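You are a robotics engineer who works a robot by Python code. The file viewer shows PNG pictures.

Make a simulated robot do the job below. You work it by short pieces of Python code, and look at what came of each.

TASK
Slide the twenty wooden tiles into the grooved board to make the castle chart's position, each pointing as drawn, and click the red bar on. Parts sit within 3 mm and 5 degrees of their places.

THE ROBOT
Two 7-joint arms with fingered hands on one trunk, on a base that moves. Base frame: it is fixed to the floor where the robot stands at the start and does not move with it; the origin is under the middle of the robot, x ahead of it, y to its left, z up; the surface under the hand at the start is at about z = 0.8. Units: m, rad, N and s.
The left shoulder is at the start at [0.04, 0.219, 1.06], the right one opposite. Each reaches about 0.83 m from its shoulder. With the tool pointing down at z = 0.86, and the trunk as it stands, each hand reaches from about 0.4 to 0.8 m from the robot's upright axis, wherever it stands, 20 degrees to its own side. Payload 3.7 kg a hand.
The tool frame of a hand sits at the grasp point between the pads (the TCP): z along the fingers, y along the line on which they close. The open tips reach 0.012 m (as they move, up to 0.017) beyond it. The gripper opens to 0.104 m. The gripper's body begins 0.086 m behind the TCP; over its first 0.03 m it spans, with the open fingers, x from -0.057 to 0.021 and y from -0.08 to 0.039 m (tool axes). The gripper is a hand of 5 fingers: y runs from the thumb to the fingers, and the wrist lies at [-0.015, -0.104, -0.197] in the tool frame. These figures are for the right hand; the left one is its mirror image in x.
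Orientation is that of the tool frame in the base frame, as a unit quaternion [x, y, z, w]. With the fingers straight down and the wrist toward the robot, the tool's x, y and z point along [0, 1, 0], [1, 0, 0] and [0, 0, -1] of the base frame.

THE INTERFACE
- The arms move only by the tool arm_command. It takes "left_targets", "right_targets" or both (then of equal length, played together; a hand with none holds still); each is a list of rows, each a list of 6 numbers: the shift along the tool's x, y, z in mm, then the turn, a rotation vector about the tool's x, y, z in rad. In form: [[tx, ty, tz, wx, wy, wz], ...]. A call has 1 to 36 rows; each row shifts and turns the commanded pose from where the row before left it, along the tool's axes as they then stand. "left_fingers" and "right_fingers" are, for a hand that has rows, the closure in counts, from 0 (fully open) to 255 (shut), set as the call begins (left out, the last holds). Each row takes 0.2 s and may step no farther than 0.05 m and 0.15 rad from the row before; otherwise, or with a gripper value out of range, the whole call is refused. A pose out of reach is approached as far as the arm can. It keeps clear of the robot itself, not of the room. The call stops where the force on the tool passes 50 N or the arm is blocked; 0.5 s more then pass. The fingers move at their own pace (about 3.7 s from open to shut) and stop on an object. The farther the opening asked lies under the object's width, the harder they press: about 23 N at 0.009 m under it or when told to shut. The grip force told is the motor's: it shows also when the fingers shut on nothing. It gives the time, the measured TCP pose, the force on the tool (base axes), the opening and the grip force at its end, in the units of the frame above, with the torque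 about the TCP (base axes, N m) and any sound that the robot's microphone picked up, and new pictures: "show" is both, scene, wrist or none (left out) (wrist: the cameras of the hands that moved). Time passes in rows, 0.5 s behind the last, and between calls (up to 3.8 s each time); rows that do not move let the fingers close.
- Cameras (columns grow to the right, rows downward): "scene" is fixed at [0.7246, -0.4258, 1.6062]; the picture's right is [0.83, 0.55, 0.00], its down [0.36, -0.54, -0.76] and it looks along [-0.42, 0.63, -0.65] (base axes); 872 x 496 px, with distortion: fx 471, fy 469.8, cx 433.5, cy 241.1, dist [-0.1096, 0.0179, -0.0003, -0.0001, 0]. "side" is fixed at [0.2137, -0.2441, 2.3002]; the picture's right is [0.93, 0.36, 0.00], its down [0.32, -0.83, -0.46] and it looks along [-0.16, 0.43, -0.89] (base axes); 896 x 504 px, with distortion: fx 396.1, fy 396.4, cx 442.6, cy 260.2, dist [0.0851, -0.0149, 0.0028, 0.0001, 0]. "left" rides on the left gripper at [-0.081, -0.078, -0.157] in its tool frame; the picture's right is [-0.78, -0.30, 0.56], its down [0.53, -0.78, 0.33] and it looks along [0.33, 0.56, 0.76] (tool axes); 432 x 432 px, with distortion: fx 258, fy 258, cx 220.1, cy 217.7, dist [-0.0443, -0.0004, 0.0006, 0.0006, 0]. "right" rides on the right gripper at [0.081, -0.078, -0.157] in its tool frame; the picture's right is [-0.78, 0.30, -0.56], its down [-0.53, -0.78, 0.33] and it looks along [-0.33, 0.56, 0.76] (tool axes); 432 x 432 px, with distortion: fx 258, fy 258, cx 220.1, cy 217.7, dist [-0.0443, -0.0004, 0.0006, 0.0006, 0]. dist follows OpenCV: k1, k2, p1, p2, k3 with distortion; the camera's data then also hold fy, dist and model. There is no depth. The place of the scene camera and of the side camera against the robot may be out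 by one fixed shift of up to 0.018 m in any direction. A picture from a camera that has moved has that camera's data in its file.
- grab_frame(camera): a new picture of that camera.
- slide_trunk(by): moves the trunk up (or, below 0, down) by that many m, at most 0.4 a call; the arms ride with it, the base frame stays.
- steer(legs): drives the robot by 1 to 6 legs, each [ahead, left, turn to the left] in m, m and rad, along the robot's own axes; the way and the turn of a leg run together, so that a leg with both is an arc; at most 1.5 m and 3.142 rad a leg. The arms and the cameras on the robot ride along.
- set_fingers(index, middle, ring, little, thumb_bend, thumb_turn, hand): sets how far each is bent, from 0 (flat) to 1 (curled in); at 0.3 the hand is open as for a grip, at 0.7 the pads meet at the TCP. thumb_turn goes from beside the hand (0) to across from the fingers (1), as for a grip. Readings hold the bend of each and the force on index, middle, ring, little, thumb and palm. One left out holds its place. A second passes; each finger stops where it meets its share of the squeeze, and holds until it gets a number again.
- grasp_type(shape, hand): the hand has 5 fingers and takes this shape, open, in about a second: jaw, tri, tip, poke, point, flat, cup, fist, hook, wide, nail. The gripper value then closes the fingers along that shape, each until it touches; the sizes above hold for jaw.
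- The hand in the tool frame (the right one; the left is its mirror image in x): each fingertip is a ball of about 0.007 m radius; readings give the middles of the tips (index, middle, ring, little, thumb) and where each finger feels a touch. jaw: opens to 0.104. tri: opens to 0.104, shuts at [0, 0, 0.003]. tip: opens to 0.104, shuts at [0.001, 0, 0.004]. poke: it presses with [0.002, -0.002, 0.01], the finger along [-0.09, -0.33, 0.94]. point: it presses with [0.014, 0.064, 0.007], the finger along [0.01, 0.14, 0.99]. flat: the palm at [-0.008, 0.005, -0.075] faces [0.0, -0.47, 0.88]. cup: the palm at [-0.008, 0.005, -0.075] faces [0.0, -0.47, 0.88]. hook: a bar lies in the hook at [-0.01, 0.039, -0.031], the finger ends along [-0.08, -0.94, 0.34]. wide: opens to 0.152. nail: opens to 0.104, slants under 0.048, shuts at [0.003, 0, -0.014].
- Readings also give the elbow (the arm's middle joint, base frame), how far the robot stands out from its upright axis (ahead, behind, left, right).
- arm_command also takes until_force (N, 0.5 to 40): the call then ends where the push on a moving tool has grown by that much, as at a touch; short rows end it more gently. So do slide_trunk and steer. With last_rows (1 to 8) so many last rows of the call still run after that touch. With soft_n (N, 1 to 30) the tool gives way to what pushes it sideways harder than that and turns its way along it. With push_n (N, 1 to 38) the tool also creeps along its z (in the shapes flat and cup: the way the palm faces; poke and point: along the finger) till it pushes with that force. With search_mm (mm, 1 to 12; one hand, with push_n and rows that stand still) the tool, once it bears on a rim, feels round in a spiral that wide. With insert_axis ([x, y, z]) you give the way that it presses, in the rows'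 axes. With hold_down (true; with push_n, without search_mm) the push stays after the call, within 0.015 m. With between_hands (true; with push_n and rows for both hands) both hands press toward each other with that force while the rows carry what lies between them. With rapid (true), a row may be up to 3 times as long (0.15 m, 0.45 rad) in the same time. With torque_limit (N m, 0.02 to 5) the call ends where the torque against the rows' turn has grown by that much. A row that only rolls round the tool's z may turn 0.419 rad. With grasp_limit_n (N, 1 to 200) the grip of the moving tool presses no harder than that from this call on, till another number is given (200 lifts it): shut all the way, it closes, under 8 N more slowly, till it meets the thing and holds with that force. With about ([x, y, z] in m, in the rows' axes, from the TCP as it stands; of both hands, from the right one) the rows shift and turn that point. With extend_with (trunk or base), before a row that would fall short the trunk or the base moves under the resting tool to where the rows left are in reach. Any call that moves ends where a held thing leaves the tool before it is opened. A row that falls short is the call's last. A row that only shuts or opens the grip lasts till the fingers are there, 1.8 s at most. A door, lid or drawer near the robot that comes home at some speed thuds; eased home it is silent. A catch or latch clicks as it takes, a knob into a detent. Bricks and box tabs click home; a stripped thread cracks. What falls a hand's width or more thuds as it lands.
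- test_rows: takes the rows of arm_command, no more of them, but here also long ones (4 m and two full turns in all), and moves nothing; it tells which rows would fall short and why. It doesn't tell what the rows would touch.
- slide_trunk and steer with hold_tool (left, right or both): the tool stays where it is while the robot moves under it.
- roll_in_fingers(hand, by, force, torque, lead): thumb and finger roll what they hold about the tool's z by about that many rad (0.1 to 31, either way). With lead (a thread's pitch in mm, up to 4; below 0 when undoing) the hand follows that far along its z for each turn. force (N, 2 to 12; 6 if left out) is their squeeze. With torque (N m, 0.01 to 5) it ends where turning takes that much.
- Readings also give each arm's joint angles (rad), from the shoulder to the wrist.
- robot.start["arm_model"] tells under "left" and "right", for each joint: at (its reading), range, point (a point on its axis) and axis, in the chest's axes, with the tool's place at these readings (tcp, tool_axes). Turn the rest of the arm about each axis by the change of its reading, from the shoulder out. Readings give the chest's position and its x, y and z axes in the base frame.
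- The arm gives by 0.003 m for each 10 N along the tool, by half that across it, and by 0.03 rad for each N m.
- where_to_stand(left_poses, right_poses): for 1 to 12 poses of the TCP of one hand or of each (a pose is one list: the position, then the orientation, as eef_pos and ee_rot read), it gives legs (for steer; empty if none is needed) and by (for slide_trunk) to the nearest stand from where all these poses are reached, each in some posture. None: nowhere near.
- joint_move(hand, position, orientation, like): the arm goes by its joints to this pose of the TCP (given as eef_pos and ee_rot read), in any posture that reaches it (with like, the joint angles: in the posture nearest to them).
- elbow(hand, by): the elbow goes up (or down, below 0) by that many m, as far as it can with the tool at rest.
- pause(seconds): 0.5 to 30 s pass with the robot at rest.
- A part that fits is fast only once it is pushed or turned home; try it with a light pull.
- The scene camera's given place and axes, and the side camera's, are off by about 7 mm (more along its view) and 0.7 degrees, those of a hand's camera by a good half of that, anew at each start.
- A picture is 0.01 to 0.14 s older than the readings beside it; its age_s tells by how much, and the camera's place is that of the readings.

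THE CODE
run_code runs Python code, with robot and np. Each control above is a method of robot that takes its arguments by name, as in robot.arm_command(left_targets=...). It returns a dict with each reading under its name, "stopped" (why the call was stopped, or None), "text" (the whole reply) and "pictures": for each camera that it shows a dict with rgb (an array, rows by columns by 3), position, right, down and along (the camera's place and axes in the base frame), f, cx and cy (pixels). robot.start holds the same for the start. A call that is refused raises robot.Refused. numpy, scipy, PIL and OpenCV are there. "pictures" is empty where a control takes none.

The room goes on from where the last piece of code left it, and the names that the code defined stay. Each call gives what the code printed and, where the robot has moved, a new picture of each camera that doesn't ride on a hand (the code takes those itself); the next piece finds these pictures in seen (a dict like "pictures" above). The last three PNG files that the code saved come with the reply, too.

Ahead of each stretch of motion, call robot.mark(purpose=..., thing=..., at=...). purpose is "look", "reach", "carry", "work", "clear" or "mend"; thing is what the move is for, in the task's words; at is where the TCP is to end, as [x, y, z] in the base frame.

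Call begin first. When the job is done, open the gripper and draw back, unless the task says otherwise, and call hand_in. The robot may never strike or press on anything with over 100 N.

Request:
begin()

```text
The code runs in /workdir/runs/start0.
time_s: 0.0
left_eef_pos: [0.3598, 0.3532, 1.0349]
left_ee_rot: [0.707, 0.707, 0.0, 0.001]
left_contact_force: [0.0, 0.4, 0.4]
left_wrist_torque: [0.04, 0.01, -0.01]
left_width: 0.1035
left_grasp_force: 0.1
left_shape: jaw
left_bend: [0.3, 0.3, 0.3, 0.3, 0.3, 0.97]
left_finger forces: [0.0, 0.0, 0.0, 0.1, 0.0, 0.0]
left_fingertips: [[-0.006, 0.0569, 0.0032], [0.0116, 0.0587, 0.0037], [0.0275, 0.0596, 0.0], [0.0435, 0.057, -0.019], [0.0001, -0.0589, 0.0019]]
left_joint angles: [0.379, 1.794, 0.18, 2.197, 1.693, -1.37, 0.665]
left_elbow: [0.0312, 0.526, 1.1338]
right_eef_pos: [0.4254, 0.0229, 1.03]
right_ee_rot: [0.707, 0.707, -0.002, 0.0]
right_contact_force: [0.7, 0.4, 1.0]
right_wrist_torque: [0.0, 0.0, 0.02]
right_width: 0.1037
right_grasp_force: 0.1
right_shape: jaw
right_bend: [0.3, 0.3, 0.3, 0.3, 0.3, 0.97]
right_finger forces: [0.1, 0.0, 0.0, 0.0, 0.0, 0.1]
right_fingertips: [[0.0055, 0.0582, 0.0035], [-0.0109, 0.0592, 0.0036], [-0.028, 0.0592, -0.0001], [-0.0422, 0.0567, -0.0195], [0.0004, -0.0594, 0.0025]]
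right_joint angles: [1.838, 0.241, -1.276, 1.862, -1.878, 1.855, -1.62]
right_elbow: [0.3408, -0.2764, 1.1475]
trunk travel left (down, up): [-0.297, 0.174]
robot x, y, heading: [0.0, -0.0018, 0.001]
stands out: [0.501, 0.4, 0.604, 0.335]
chest position: [0.0008, 0.0021, 1.0585]
chest axes: [[1.0, 0.0, -0.0008], [0.0, 1.0, -0.0018], [0.0008, 0.0018, 1.0]]
at 0 s; pictures: scene, side
```

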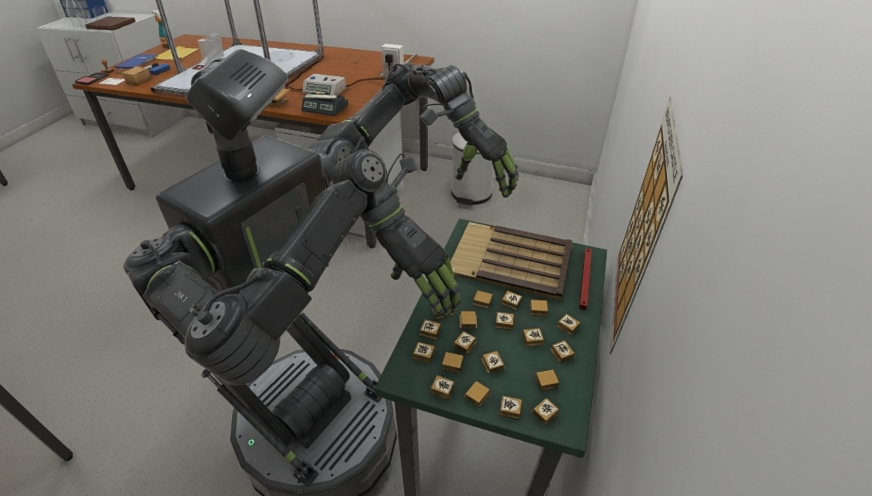

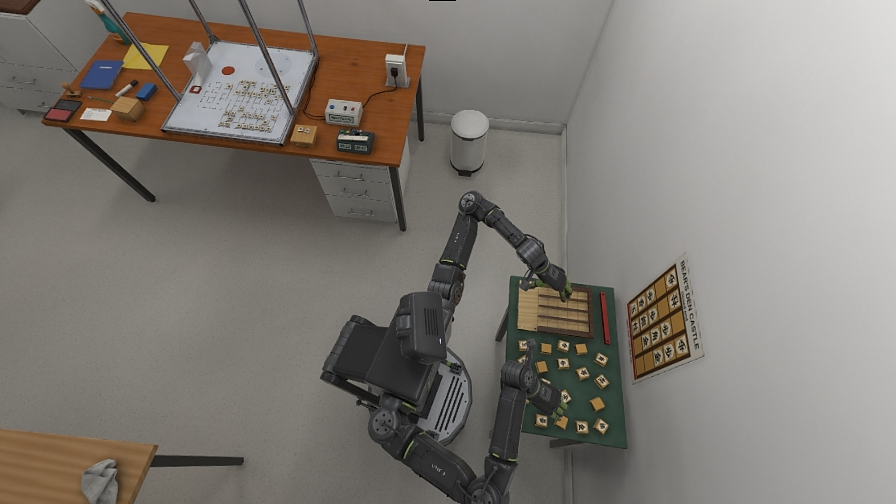

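```python
from PIL import Image
import cv2, os
print(os.getcwd())
print(robot.start.keys())
P=robot.start['pictures']
for k,v in P.items():
    print(k,{a:(b if a!='rgb' else b.shape) for a,b in v.items()})
def save(im,name,box=None,s=1):
    if box is not None:
        im=im[box[1]:box[3],box[0]:box[2]]
    if s!=1: im=cv2.resize(im,None,fx=s,fy=s,interpolation=cv2.INTER_CUBIC)
    Image.fromarray(im).save(name)
L=robot.grab_frame(camera='left'); R=robot.grab_frame(camera='right')
print(L.keys())
print(L['text'])
l=L['pictures']['left']; r=R['pictures']['right']
print({a:(b if a!='rgb' else b.shape) for a,b in l.items()})
save(np.hstack([l['rgb'],r['rgb']]),'a.png',s=2)
save(P['scene']['rgb'],'b.png',(360,190,640,470),4)
save(P['side']['rgb'],'c.png',(490,240,720,460),5)
```

```text
/workdir/runs/start0
dict_keys(['stopped', 'text', 'time_s', 'left_eef_pos', 'left_ee_rot', 'left_contact_force', 'left_wrist_torque', 'left_width', 'left_grasp_force', 'left_shape', 'left_bend', 'left_finger forces', 'left_fingertips', 'left_joint angles', 'left_elbow', 'right_eef_pos', 'right_ee_rot', 'right_contact_force', 'right_wrist_torque', 'right_width', 'right_grasp_force', 'right_shape', 'right_bend', 'right_finger forces', 'right_fingertips', 'right_joint angles', 'right_elbow', 'trunk travel left (down, up)', 'robot x, y, heading', 'stands out', 'chest position', 'chest axes', 'pictures', 'arm_model'])
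scene {'position': array([ 0.7246, -0.4258,  1.6062]), 'right': array([0.8348, 0.5505, 0.    ]), 'down': array([ 0.3579, -0.5427, -0.7599]), 'along': array([-0.4184,  0.6344, -0.65  ]), 'f': 471.0, 'cx': 433.5, 'cy': 241.1, 'fy': 469.8, 'dist': array([-1.096e-01,  1.790e-02, -3.000e-04, -1.000e-04,  0.000e+00]), 'model': 'radial', 'age_s': 0.03, 'rgb': (496, 872, 3)}
right {'position': array([0.3479, 0.1034, 1.1871]), 'right': array([ 0.2979, -0.7746,  0.5578]), 'down': array([-0.7775, -0.5359, -0.329 ]), 'along': array([ 0.5537, -0.3358, -0.762 ]), 'f': 258.0, 'cx': 220.1, 'cy': 217.7, 'fy': 258.0, 'dist': array([-0.0443, -0.0004,  0.0006,  0.0006,  0.    ]), 'model': 'radial', 'age_s': 0.017, 'rgb': (432, 432, 3)}
left {'position': array([0.2824, 0.2712, 1.1934]), 'right': array([-0.2962, -0.7764, -0.5563]), 'down': array([-0.7774,  0.5344, -0.332 ]), 'along': array([ 0.555 ,  0.3341, -0.7618]), 'f': 258.0, 'cx': 220.1, 'cy': 217.7, 'fy': 258.0, 'dist': array([-0.0443, -0.0004,  0.0006,  0.0006,  0.    ]), 'model': 'radial', 'age_s': 0.044, 'rgb': (432, 432, 3)}
side {'position': array([ 0.2137, -0.2441,  2.3002]), 'right': array([0.9346, 0.3556, 0.    ]), 'down': array([ 0.3166, -0.8319, -0.4557]), 'along': array([-0.1621,  0.4259, -0.8901]), 'f': 396.1, 'cx': 442.6, 'cy': 260.2, 'fy': 396.4, 'dist': array([ 0.0851, -0.0149,  0.0028,  0.0001,  0.    ]), 'model': 'radial', 'age_s': 0.028, 'rgb': (504, 896, 3)}
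dict_keys(['stopped', 'text', 'taken', 'pictures'])
taken
{'position': array([0.2824, 0.2712, 1.1934]), 'right': array([-0.2962, -0.7764, -0.5563]), 'down': array([-0.7774,  0.5344, -0.332 ]), 'along': array([ 0.555 ,  0.3341, -0.7618]), 'f': 258.0, 'cx': 220.1, 'cy': 217.7, 'fy': 258.0, 'dist': array([-0.0443, -0.0004,  0.0006,  0.0006,  0.    ]), 'model': 'radial', 'age_s': 0.044, 'rgb': (432, 432, 3)}
at 0 s; pictures: a.png, b.png, c.png
```

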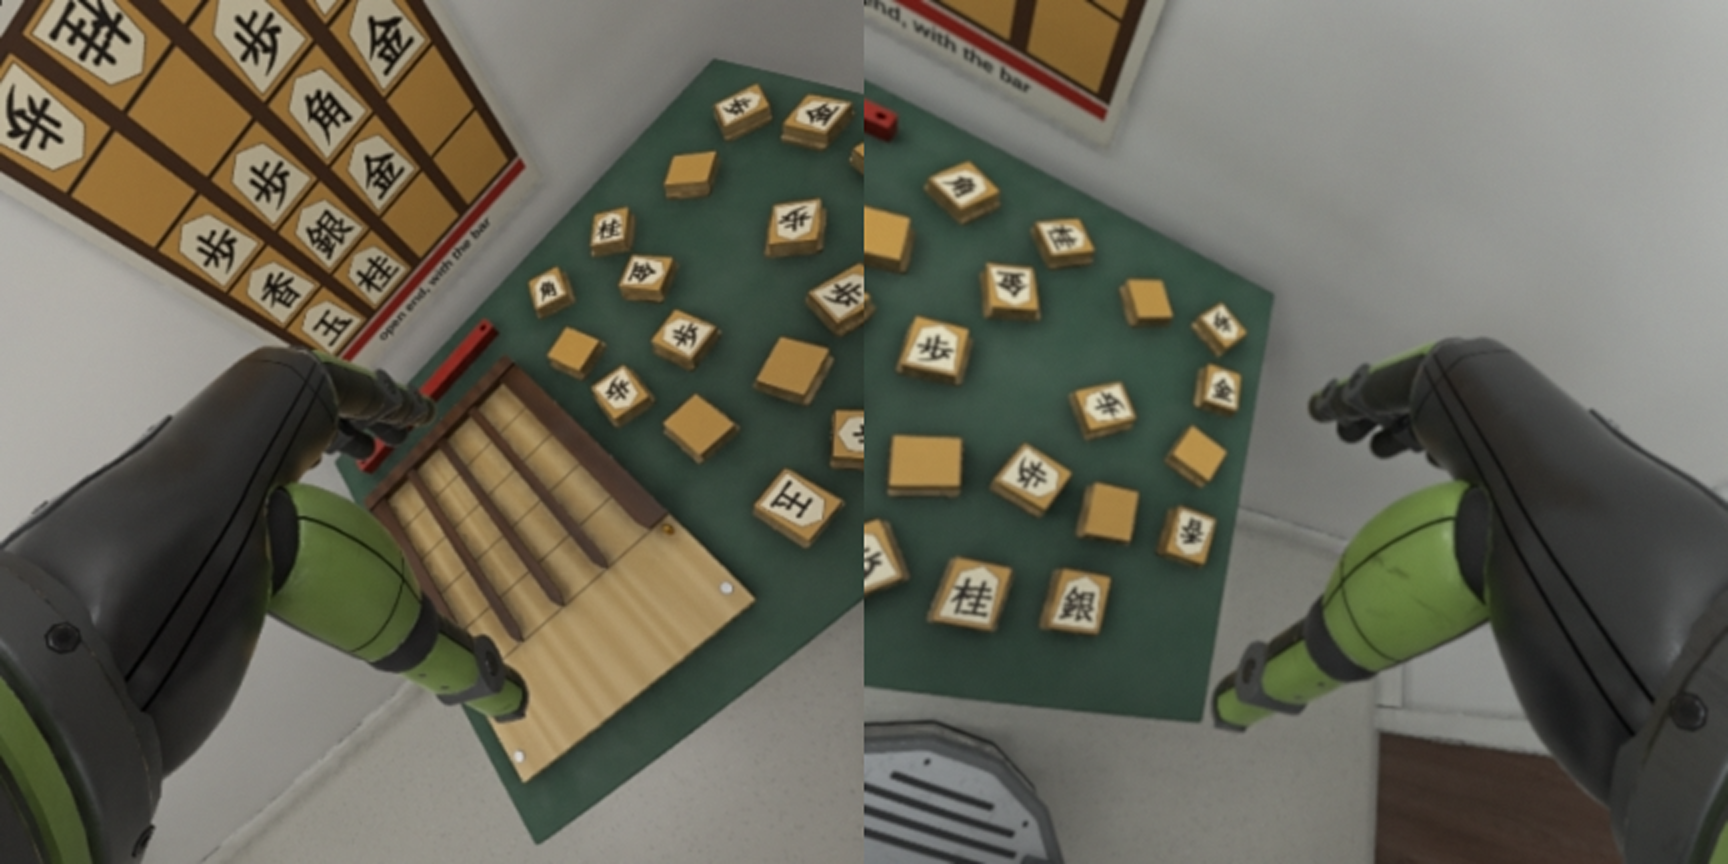

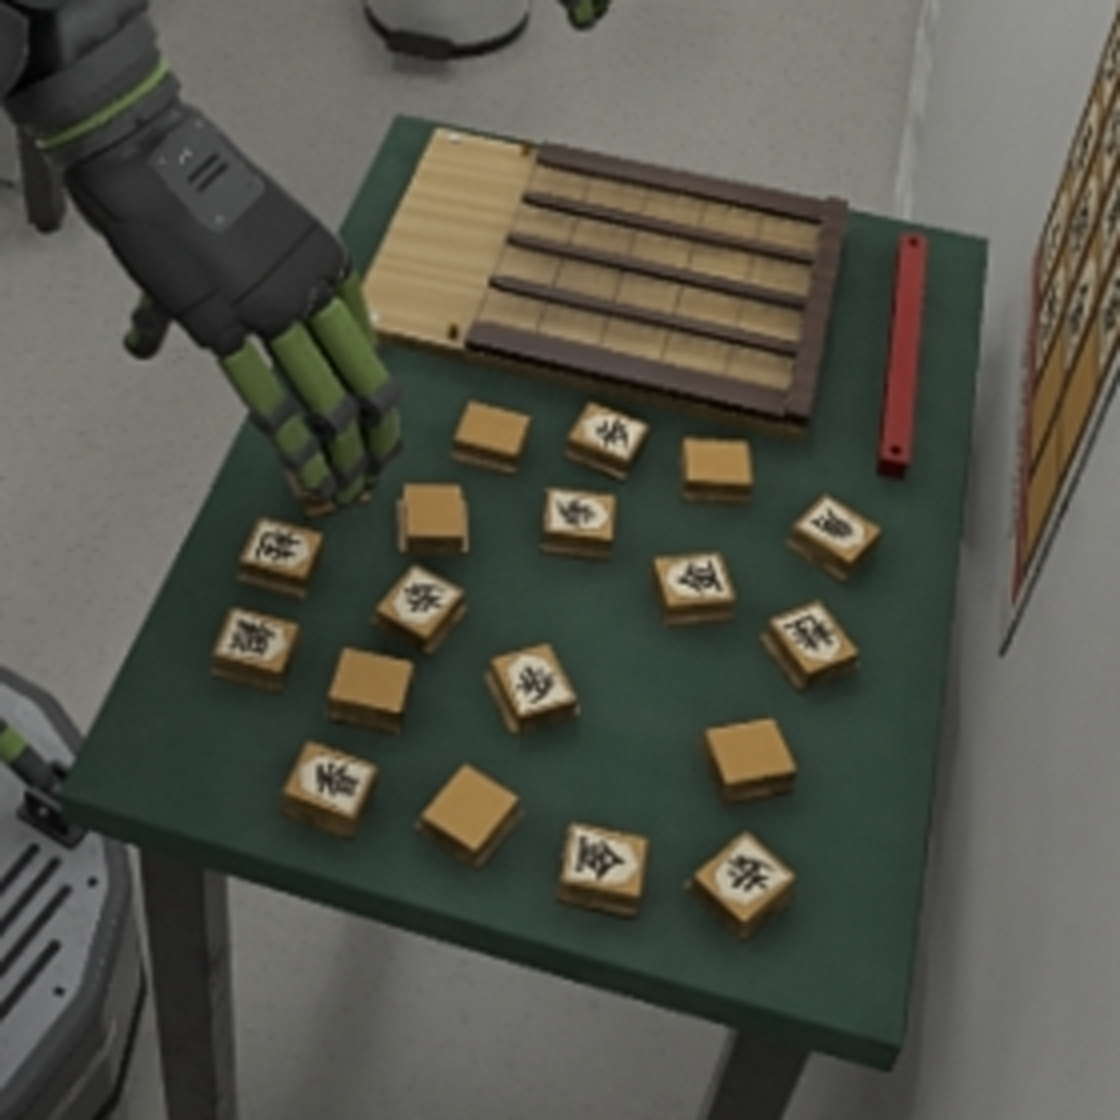

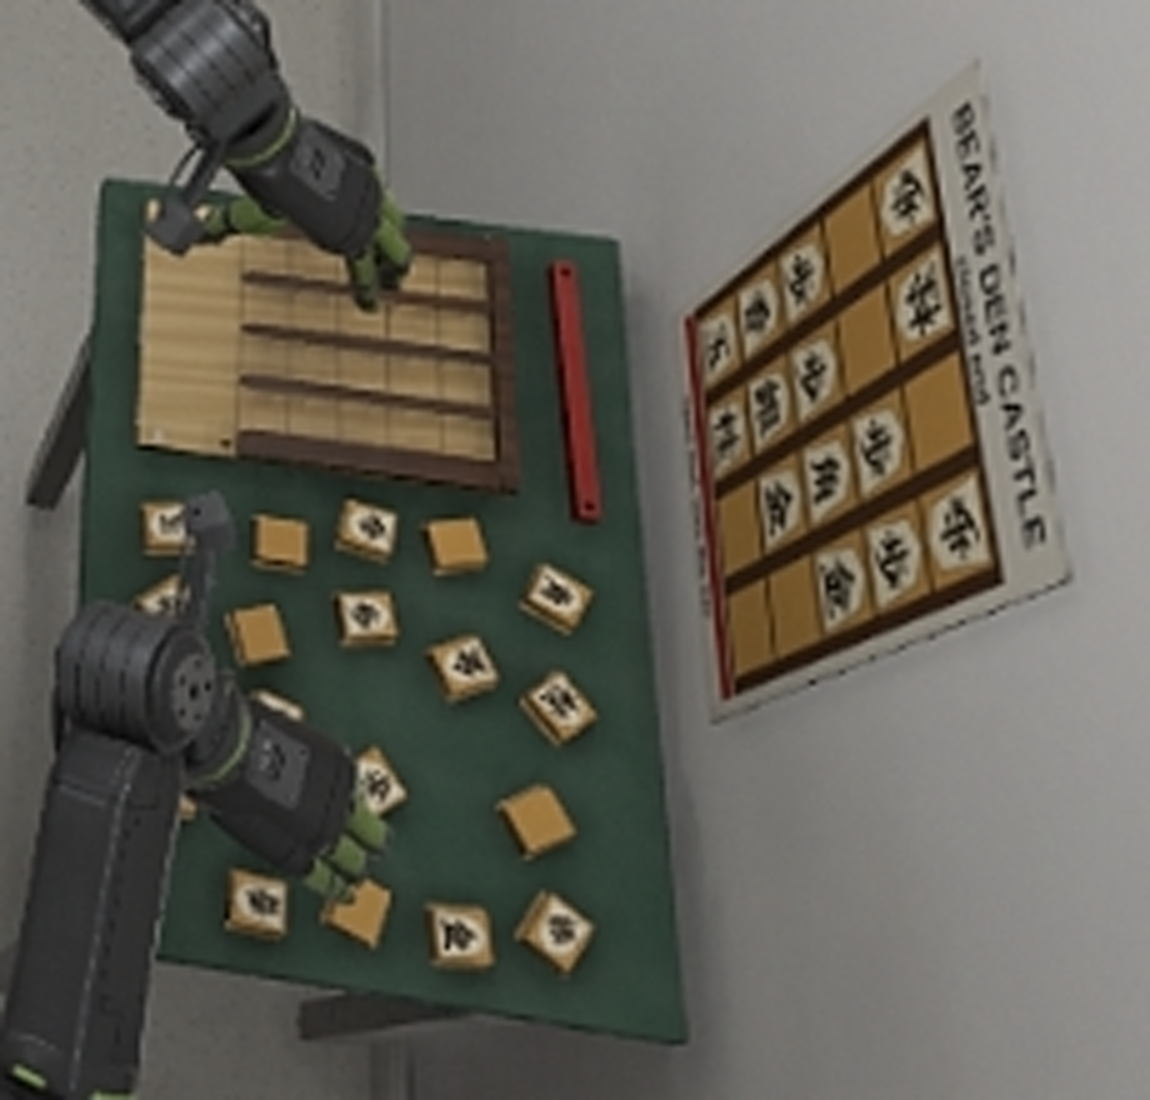

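```python
from scipy.spatial.transform import Rotation as Rot
from scipy.optimize import least_squares
np.set_printoptions(precision=4,suppress=True,linewidth=160)
def camR(c): return np.array([c['right'],c['down'],c['along']])
def proj(c,X):
    X=np.asarray(X,float); sh=X.shape[:-1]
    p=(X.reshape(-1,3)-c['position'])@camR(c).T
    x=p[:,0]/p[:,2]; y=p[:,1]/p[:,2]
    k1,k2,p1,p2,k3=c['dist']; r2=x*x+y*y
    d=1+k1*r2+k2*r2**2+k3*r2**3
    xd=x*d+2*p1*x*y+p2*(r2+2*x*x); yd=y*d+p1*(r2+2*y*y)+2*p2*x*y
    uv=np.stack([c['f']*xd+c['cx'],c['fy']*yd+c['cy']],-1)
    uv[(p[:,2]<=0.01)|(r2>3.5)]=-1000
    return uv.reshape(sh+(2,))
def ray(c,uv):
    uv=np.asarray(uv,float).reshape(-1,1,2)
    K=np.array([[c['f'],0,c['cx']],[0,c['fy'],c['cy']],[0,0,1]])
    n=cv2.undistortPointsIter(uv,K,np.array(c['dist'],float),None,None,(3,50,1e-9)).reshape(-1,2)
    d=np.c_[n,np.ones(len(n))]@camR(c)
    return d/np.linalg.norm(d,axis=1,keepdims=True)
def onz(c,uv,z):
    d=ray(c,uv); t=(z-c['position'][2])/d[:,2]
    return c['position']+d*t[:,None]
def tri(obs):
    A=np.zeros((3,3)); b=np.zeros(3)
    for c,uv in obs:
        d=ray(c,uv)[0]; M=np.eye(3)-np.outer(d,d); A+=M; b+=M@c['position']
    X=np.linalg.solve(A,b)
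    return X,[np.round(proj(c,X)-uv,1) for c,uv in obs]
def grab(cam,n=4):
    fs=[robot.grab_frame(camera=cam)['pictures'][cam] for _ in range(n)]
    c=dict(fs[-1]); c['rgb']=np.mean([f['rgb'].astype(float) for f in fs],0).round().astype(np.uint8)
    return c
def ortho(c,z,xr,yr,res=0.0005):
    # up = +x, left = +y
    xs=np.arange(xr[1],xr[0],-res); ys=np.arange(yr[1],yr[0],-res)
    G=np.stack(np.broadcast_arrays(xs[:,None],ys[None,:],z),-1)
    uv=proj(c,G).astype(np.float32)
    return cv2.remap(c['rgb'],uv[...,0],uv[...,1],cv2.INTER_CUBIC)
C0={k:grab(k,6) for k in ['scene','side','left','right']}
sc,sd,l,r=[C0[k] for k in ['scene','side','left','right']]
# kaku tile
print(tri([(l,(548/2,290/2)),(r,((963-864)/2,186/2))]))
print(tri([(l,(742/2,105/2)),(r,((1221-864)/2,324/2))]))
print(tri([(l,(715/2,59/2)),(r,((1274-864)/2,294/2))]))
print(tri([(l,(715/2,59/2)),(r,((1274-864)/2,294/2)),(sc,(360+900/4,190+1045/4)),(sd,(490+688/5,240+1040/5))]))
print(tri([(l,(522/2,162/2)),(r,((1106-864)/2,116/2)),(sd,(490+728/5,240+697/5))]))
import time
print(robot.start['arm_model'])
```

```text
(array([0.6312, 0.2809, 0.8107]), [array([-0.3, -0.2]), array([-0.1,  0.5])])
(array([0.6697, 0.0581, 0.8131]), [array([-0.3, -0.3]), array([-0.1,  0.4])])
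(array([0.7698, 0.0226, 0.7892]), [array([-0.5, -0.5]), array([-0.2,  0.6])])
(array([0.7522, 0.0303, 0.8069]), [array([-0.2, -2.3]), array([-1.6, -1. ]), array([4.8, 0.1]), array([-3.7,  0.6])])
(array([0.7339, 0.2375, 0.8683]), [array([-2.6,  0.4]), array([-2.4, -3.1]), array([-1.3,  2.7])])
{'left': {'at': [0.37961, 1.79472, 0.1789, 2.19754, 1.69297, -1.37008, 0.66427], 'range': [[-1.15192, 2.96706], [-0.40143, 2.56563], [-2.56563, 2.56563], [0.03491, 2.51327], [-2.86234, 2.86234], [-2.00713, 2.00713], [-3.00197, 3.00197]], 'point': [[0.0392, 0.1487, 0.0009], [0.0392, 0.2172, 0.001], [0.0314, 0.31, 0.0208], [0.03, 0.5256, 0.0775], [0.1076, 0.4842, 0.1156], [0.2542, 0.3639, 0.1762], [0.2874, 0.364, 0.1323]], 'axis': [[0.0, -1.0, -0.0018], [0.9286, -0.0007, 0.3712], [0.0825, -0.9746, -0.208], [0.5214, 0.2201, -0.8244], [-0.7362, 0.6045, -0.3043], [-0.4917, -0.7867, -0.3732], [-0.6024, -0.0022, 0.7982]], 'slides': [False, False, False, False, False, False, False], 'tcp': [0.3588, 0.3494, -0.021], 'tool_axes': [[-0.0005, 1.0, 0.0023], [1.0, 0.0005, 0.0008], [0.0008, 0.0023, -1.0]]}, 'right': {'at': [1.83748, 0.24016, -1.27601, 1.86139, -1.8778, 1.85476, -1.61914], 'range': [[-1.15192, 2.96706], [-0.40143, 2.56563], [-2.56563, 2.56563], [0.03491, 2.51327], [-2.86234, 2.86234], [-2.00713, 2.00713], [-3.00197, 3.00197]], 'point': [[0.0392, -0.1525, 0.0003], [0.0392, -0.2211, 0.0002], [0.1283, -0.2437, 0.0246], [0.3392, -0.2781, 0.0883], [0.3456, -0.1875, 0.119], [0.3194, 0.0032, 0.1697], [0.3525, 0.0034, 0.1257]], 'axis': [[0.0, -1.0, -0.0018], [0.2643, 0.0018, -0.9645], [0.9368, -0.2383, 0.2562], [-0.3195, -0.2839, 0.9041], [-0.1317, 0.9581, 0.2543], [-0.7979, 0.0497, -0.6007], [0.6016, 0.0023, -0.7988]], 'slides': [False, False, False, False, False, False, False], 'tcp': [0.4238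, 0.0188, -0.0276], 'tool_axes': [[-0.0002, 1.0, 0.0027], [1.0, 0.0002, -0.0003], [-0.0003, 0.0027, -1.0]]}}
at 0 s; pictures: none, as the robot has not moved
```

```python
def grid(im,xr,yr,res,step=0.05):
    im=im.copy()
    for x in np.arange(np.ceil(xr[0]/step)*step,xr[1],step):
        v=int(round((xr[1]-x)/res)); cv2.line(im,(0,v),(10,v),(255,255,0),1); cv2.putText(im,'%.2f'%x,(12,v+4),0,0.4,(255,255,0),1)
    for y in np.arange(np.ceil(yr[0]/step)*step,yr[1],step):
        u=int(round((yr[1]-y)/res)); cv2.line(im,(u,0),(u,10),(255,255,0),1); cv2.putText(im,'%.2f'%y,(u-14,22),0,0.4,(255,255,0),1)
    return im
xr=(0.2,0.8); yr=(-0.15,0.65)
for n,c in zip('abc',[sc,l,r]):
    save(grid(ortho(c,0.815,xr,yr,0.0006),xr,yr,0.0006),n+'.png')
```

```text
at 0 s; pictures: a.png, b.png, c.png
```

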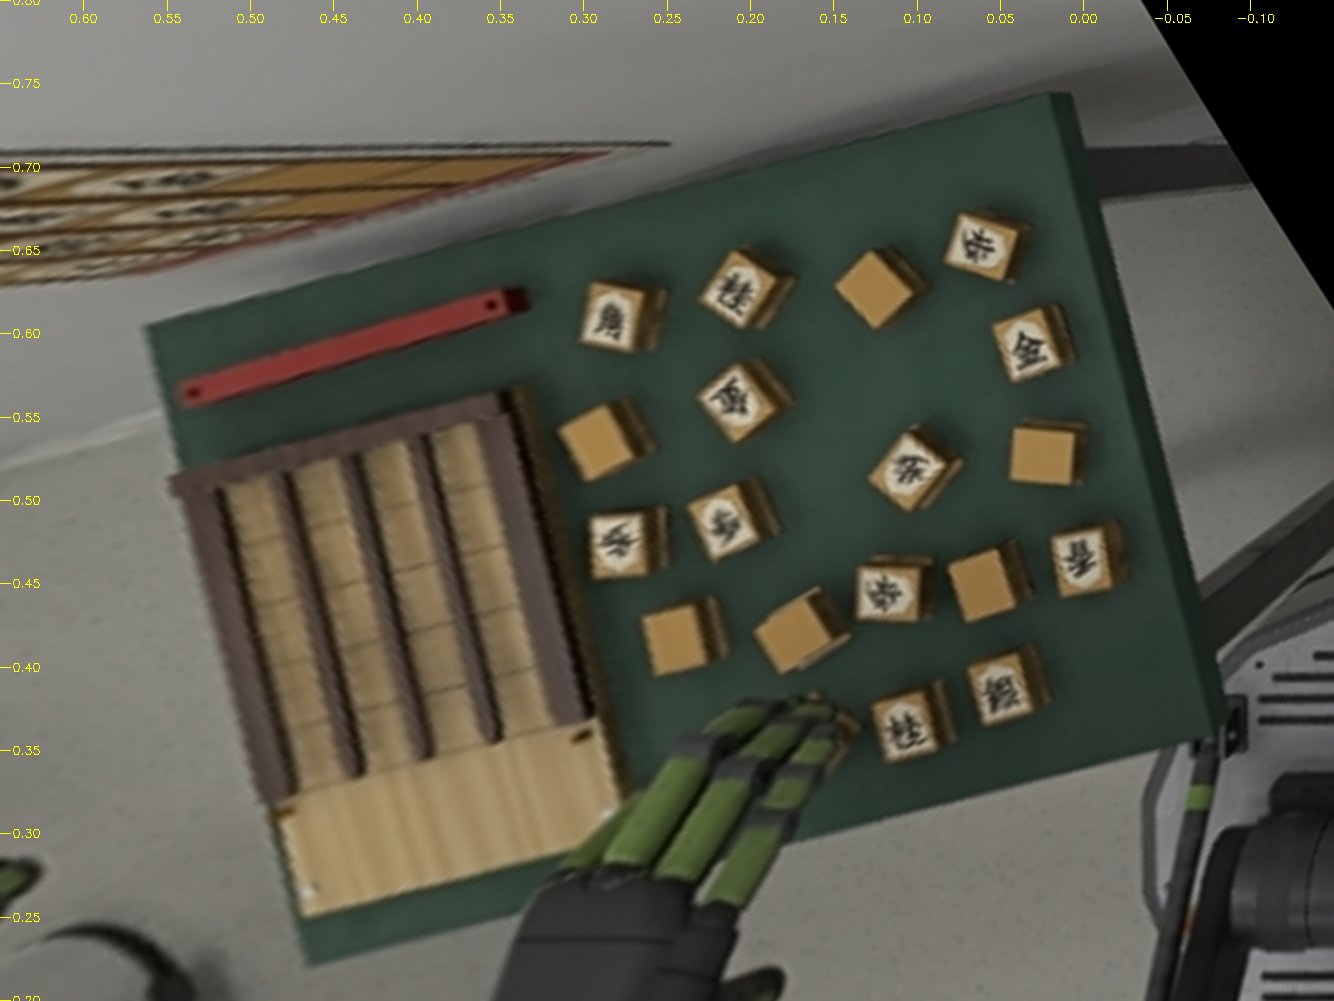

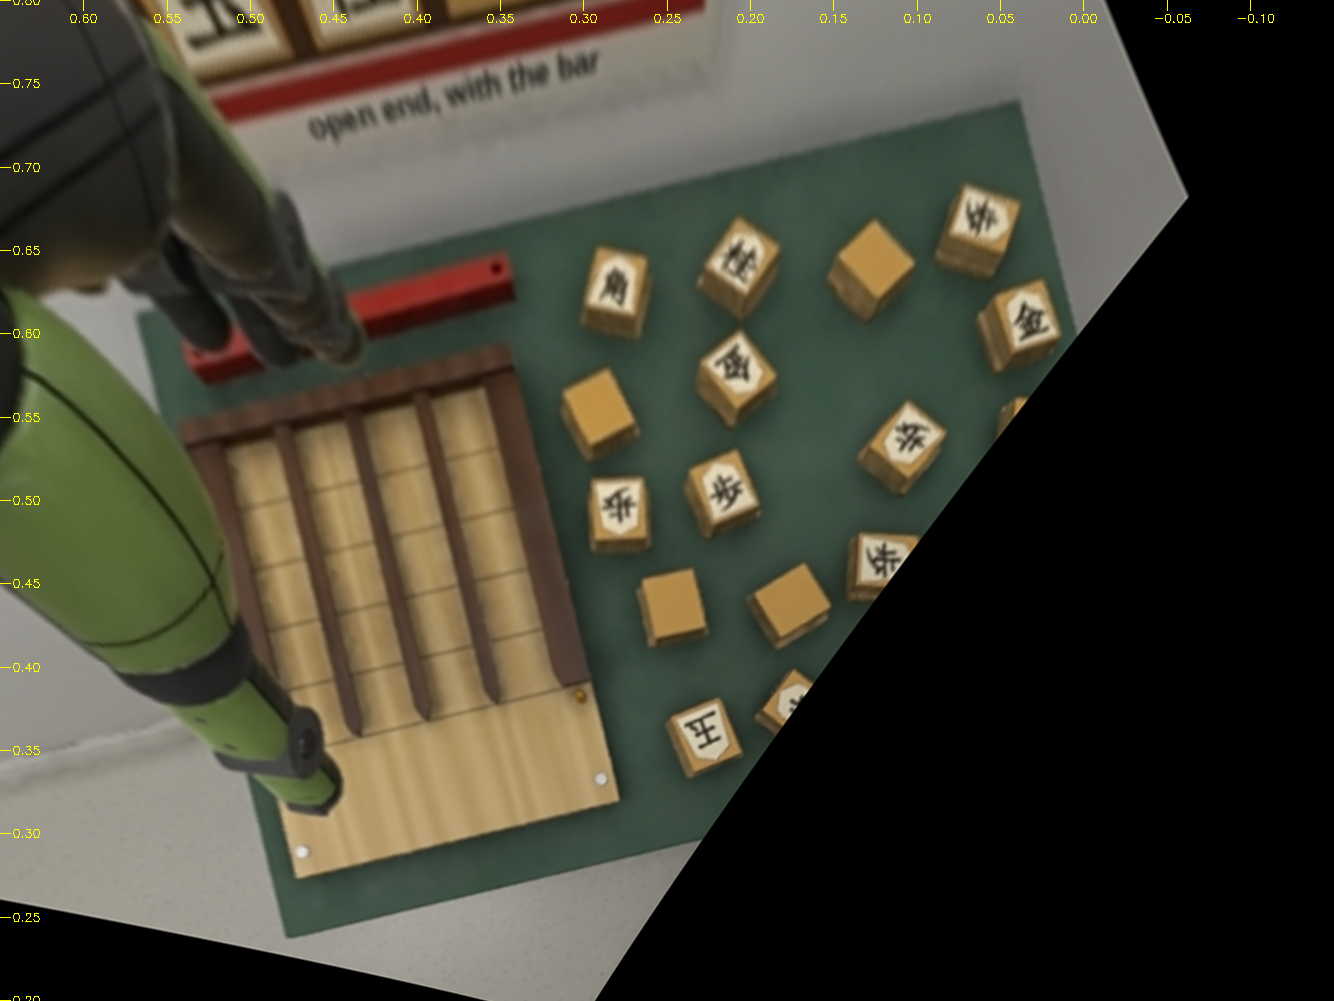

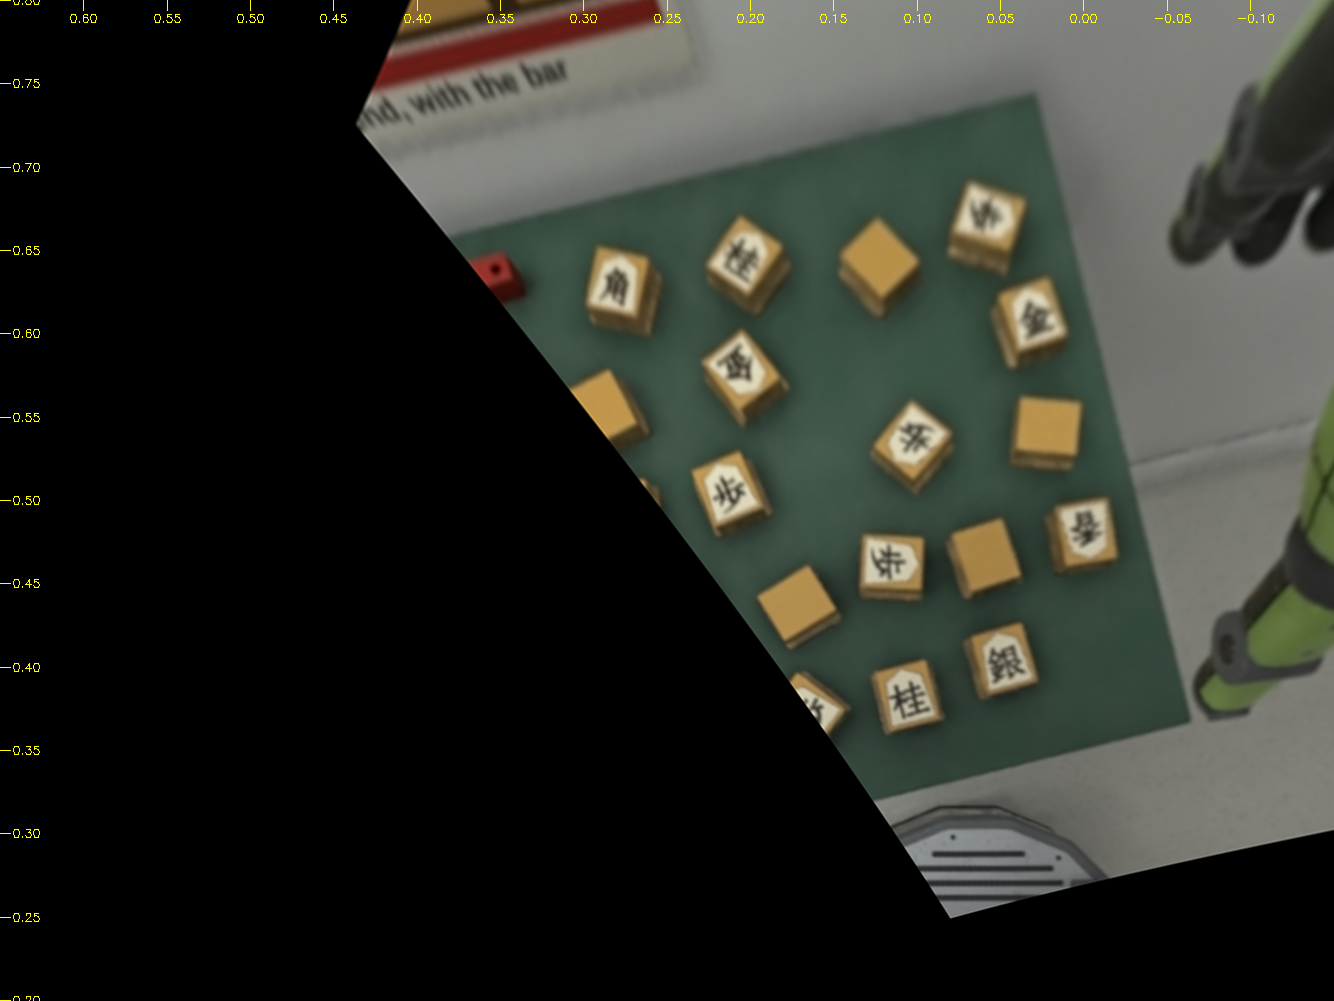

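```python
C0={k:grab(k,16) for k in ['scene','side','left','right']}
sc,sd,l,r=[C0[k] for k in ['scene','side','left','right']]
def gam(im,g=0.6): return (255*(im/255.)**g).astype(np.uint8)
save(gam(sc['rgb']),'a.png',(405,280,590,430),8)
save(gam(r['rgb']),'b.png',(0,70,210,330),6)
th=np.radians(13.2); ex=np.array([np.cos(th),np.sin(th),0]); ey=np.array([-np.sin(th),np.cos(th),0]); ez=np.array([0,0,1.])
def wall(c,d):
    zs=np.arange(1.35,0.8,-0.0007); ys=np.arange(0.45,0.0,-0.0007)
    G=d*ex+ys[None,:,None]*ey+zs[:,None,None]*ez
    uv=proj(c,G).astype(np.float32)
    return cv2.remap(c['rgb'],uv[...,0],uv[...,1],cv2.INTER_CUBIC)
d=np.array([0.7339, 0.2375, 0.8683])@ex; print(d)
save(np.hstack([wall(sd,d),wall(l,d+0.01)]),'c.png')
```

```text
0.768742888469893
at 0 s; pictures: a.png, b.png, c.png
```

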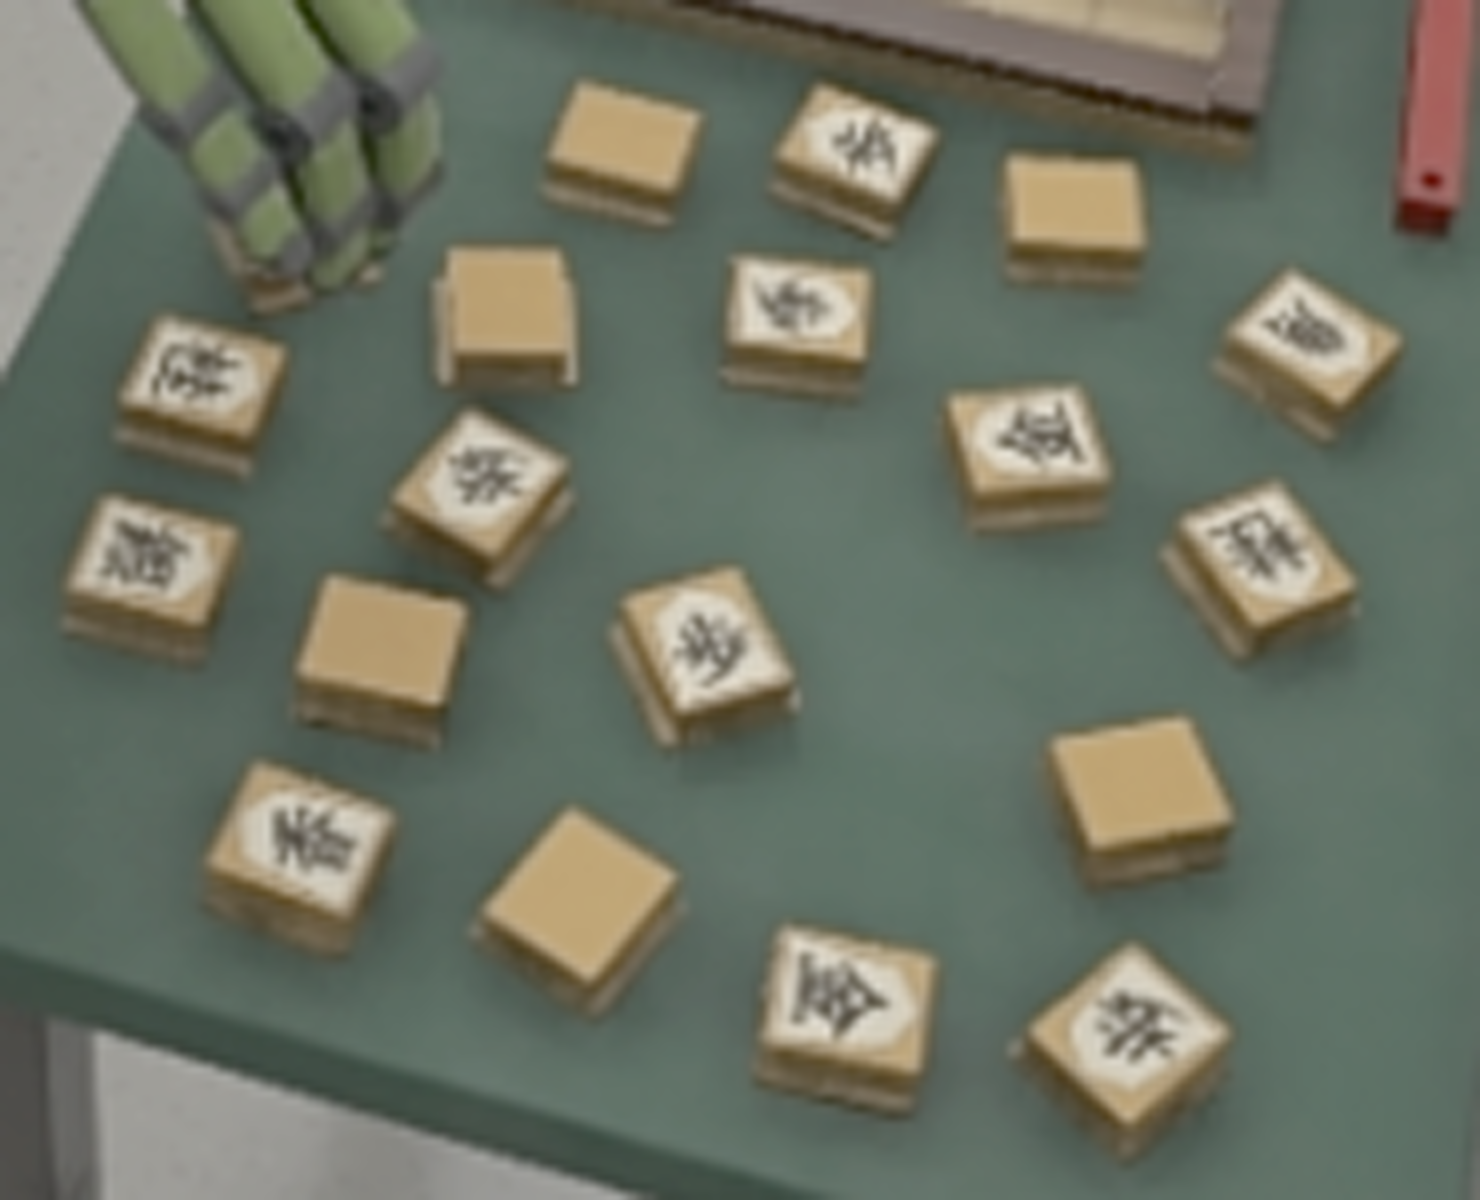

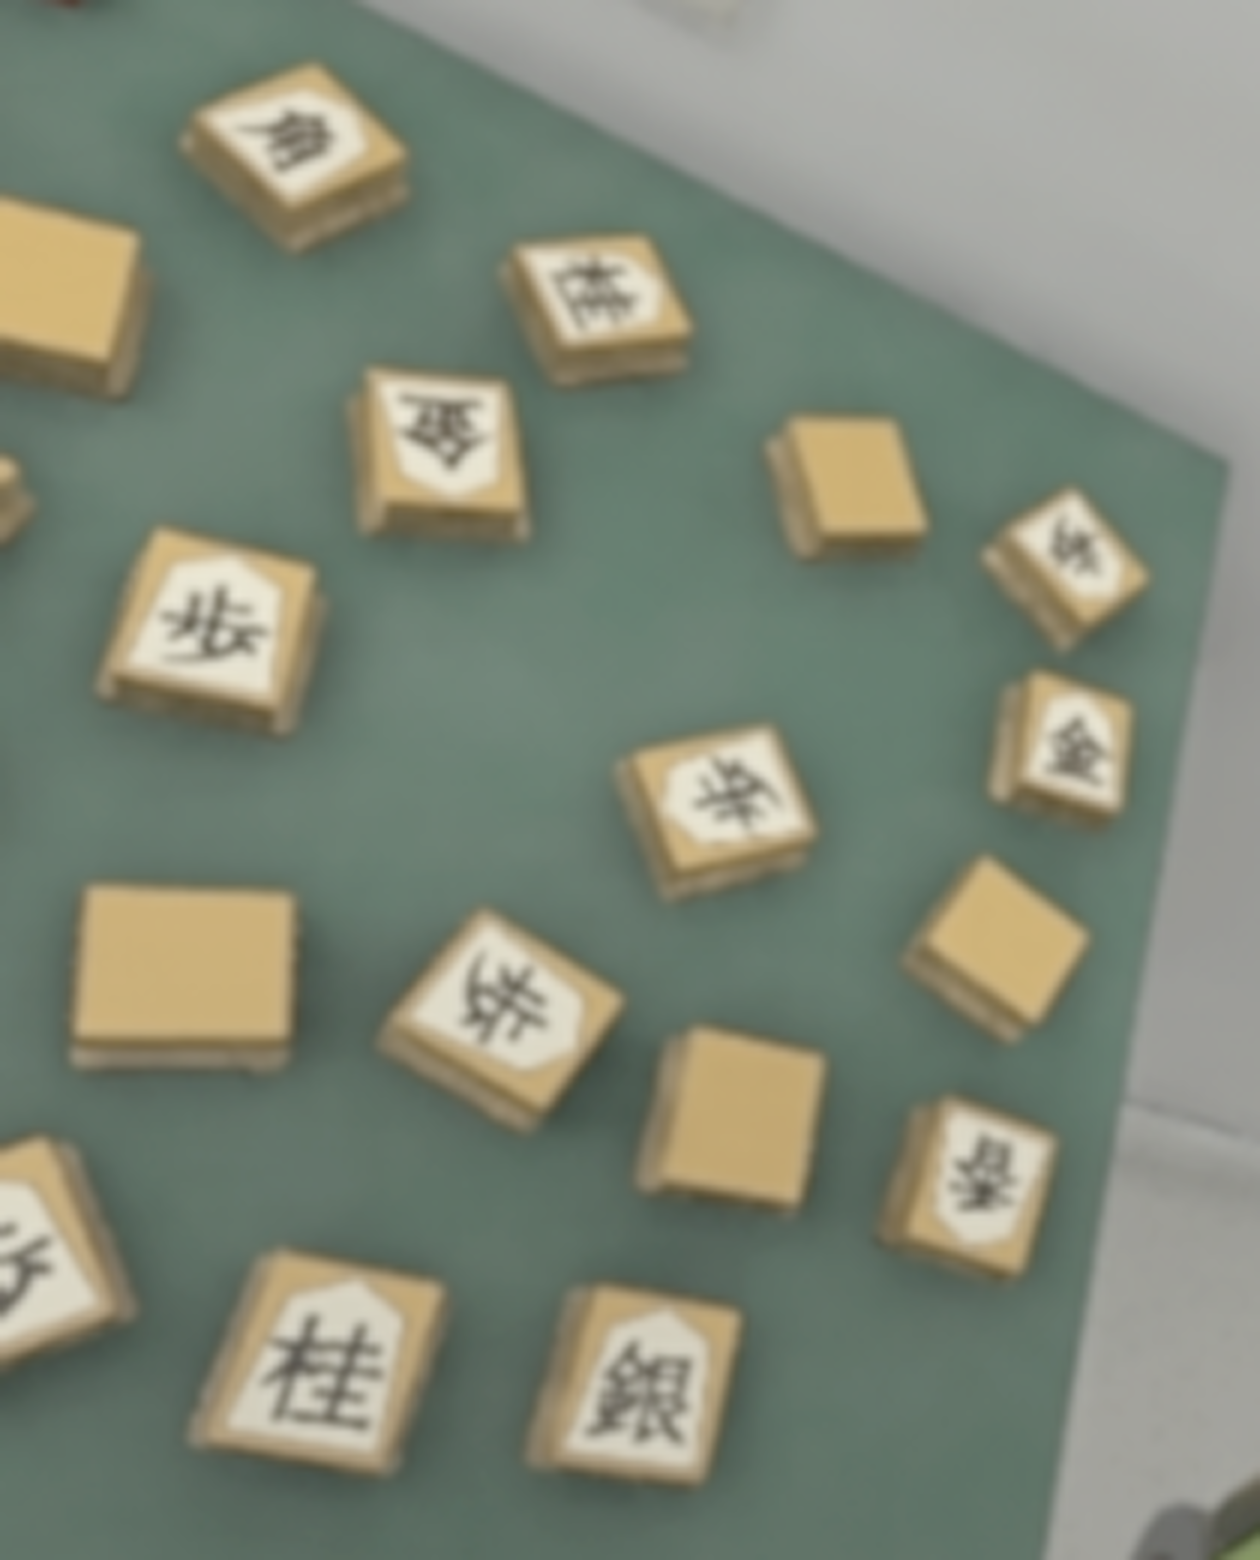

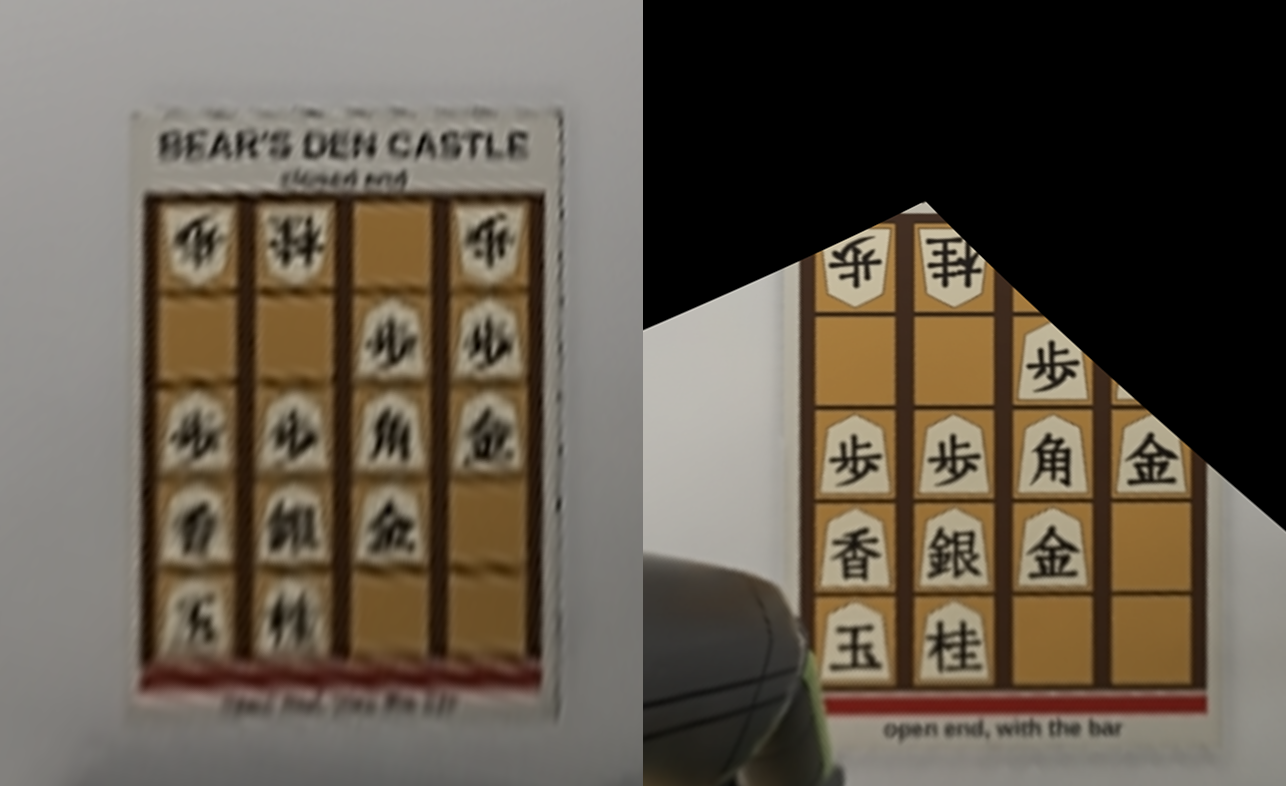

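```python
AM=robot.start['arm_model']
def fk(hand,q,full=False):
    m=AM[hand]; R=np.eye(3); t=np.zeros(3); pts=[]; axs=[]
    for i in range(7):
        p=R@np.array(m['point'][i])+t; a=R@np.array(m['axis'][i]); a/=np.linalg.norm(a)
        pts.append(p); axs.append(a)
        Ri=Rot.from_rotvec(a*(q[i]-m['at'][i])).as_matrix()
        R=Ri@R; t=Ri@(t-p)+p
    P=R@np.array(m['tcp'])+t; RR=R@np.array(m['tool_axes']).T
    return (P,RR,np.array(pts),np.array(axs)) if full else (P,RR)
R0=np.array([[0,1,0],[1,0,0],[0,0,-1.]]).T
def Ry(yaw_deg): return Rot.from_euler('z',yaw_deg,degrees=True).as_matrix()@R0
def rowsfrom(p,R,poses):
    rows=[]
    for p2,R2 in poses:
        rows.append(list(map(float,np.r_[R.T@(np.array(p2)-p)*1000,Rot.from_matrix(R.T@R2).as_rotvec()])))
        p,R=np.array(p2),R2
    return rows
S=robot.start
def pose(S,h='left'): return np.array(S[h+'_eef_pos']),Rot.from_quat(S[h+'_ee_rot']).as_matrix()
p,R=pose(S)
for sgn in (1,-1):
    poses=[((0.35,0.39,0.83),Ry(13))]+[((0.35,0.39,0.83),Ry(13+sgn*a)) for a in range(15,200,15)]
    t=robot.test_rows(left_targets=rowsfrom(p,R,poses)); print(t)
for sgn in (1,-1):
    poses=[((0.5,0.15,0.83),Ry(0))]+[((0.5,0.15,0.81),Ry(sgn*a)) for a in range(15,200,15)]
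    t=robot.test_rows(left_targets=rowsfrom(p,R,poses)); print(t['text'])
```

```text
{'stopped': None, 'text': 'left hand would fall short: row 10, 11, 12, 13, 14 (row 10: joint 2, 7 at its end (1 is at the shoulder); short by 0.001 m and 0.07 rad; another posture of the arm reaches the last pose; with extend_with the robot looks for a place from which the rows are in reach)\nleft fingertips at the last pose, as now bent (base frame): [[0.296, 0.367, 0.829], [0.303, 0.352, 0.828], [0.31, 0.336, 0.832], [0.32, 0.324, 0.851], [0.402, 0.417, 0.83]]', 'left hand would fall short': 'row 10, 11, 12, 13, 14 (row 10: joint 2, 7 at its end (1 is at the shoulder); short by 0.001 m and 0.07 rad; another posture of the arm reaches the last pose; with extend_with the robot looks for a place from which the rows are in reach)', 'left fingertips at the last pose, as now bent (base frame)': [[0.296, 0.367, 0.829], [0.303, 0.352, 0.828], [0.31, 0.336, 0.832], [0.32, 0.324, 0.851], [0.402, 0.417, 0.83]], 'pictures': {}}
{'stopped': None, 'text': 'every row is in reach\nleft fingertips at the last pose, as now bent (base frame): [[0.292, 0.397, 0.829], [0.29, 0.38, 0.828], [0.289, 0.363, 0.832], [0.291, 0.348, 0.851], [0.409, 0.387, 0.83]]', 'every row is in reach': '', 'left fingertips at the last pose, as now bent (base frame)': [[0.292, 0.397, 0.829], [0.29, 0.38, 0.828], [0.289, 0.363, 0.832], [0.291, 0.348, 0.851], [0.409, 0.387, 0.83]], 'pictures': {}}
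left hand would fall short: row 2, 3, 4, 5, 6, 7, 8, 9, 10, 11, 12, 13, 14 (row 2: joint 1, 2 at its end (1 is at the shoulder); short by 0.006 m and 0.07 rad; another posture of the arm reaches the last pose; with extend_with the robot looks for a place from which the rows are in reach)
left fingertips at the last pose, as now bent (base frame): [[0.442, 0.14, 0.809], [0.446, 0.123, 0.808], [0.449, 0.107, 0.812], [0.456, 0.093, 0.831], [0.557, 0.164, 0.81]]
left hand would fall short: row 8, 9, 10, 11, 12, 13, 14 (row 8: joint 1, 2, 5 at its end (1 is at the shoulder); short by 0.002 m and 0.244 rad; another posture of the arm reaches the last pose; with extend_with the robot looks for a place from which the rows are in reach)
left fingertips at the last pose, as now bent (base frame): [[0.445, 0.17, 0.809], [0.44, 0.154, 0.808], [0.435, 0.138, 0.812], [0.434, 0.122, 0.831], [0.557, 0.134, 0.81]]
at 0 s; pictures: scene, side
```

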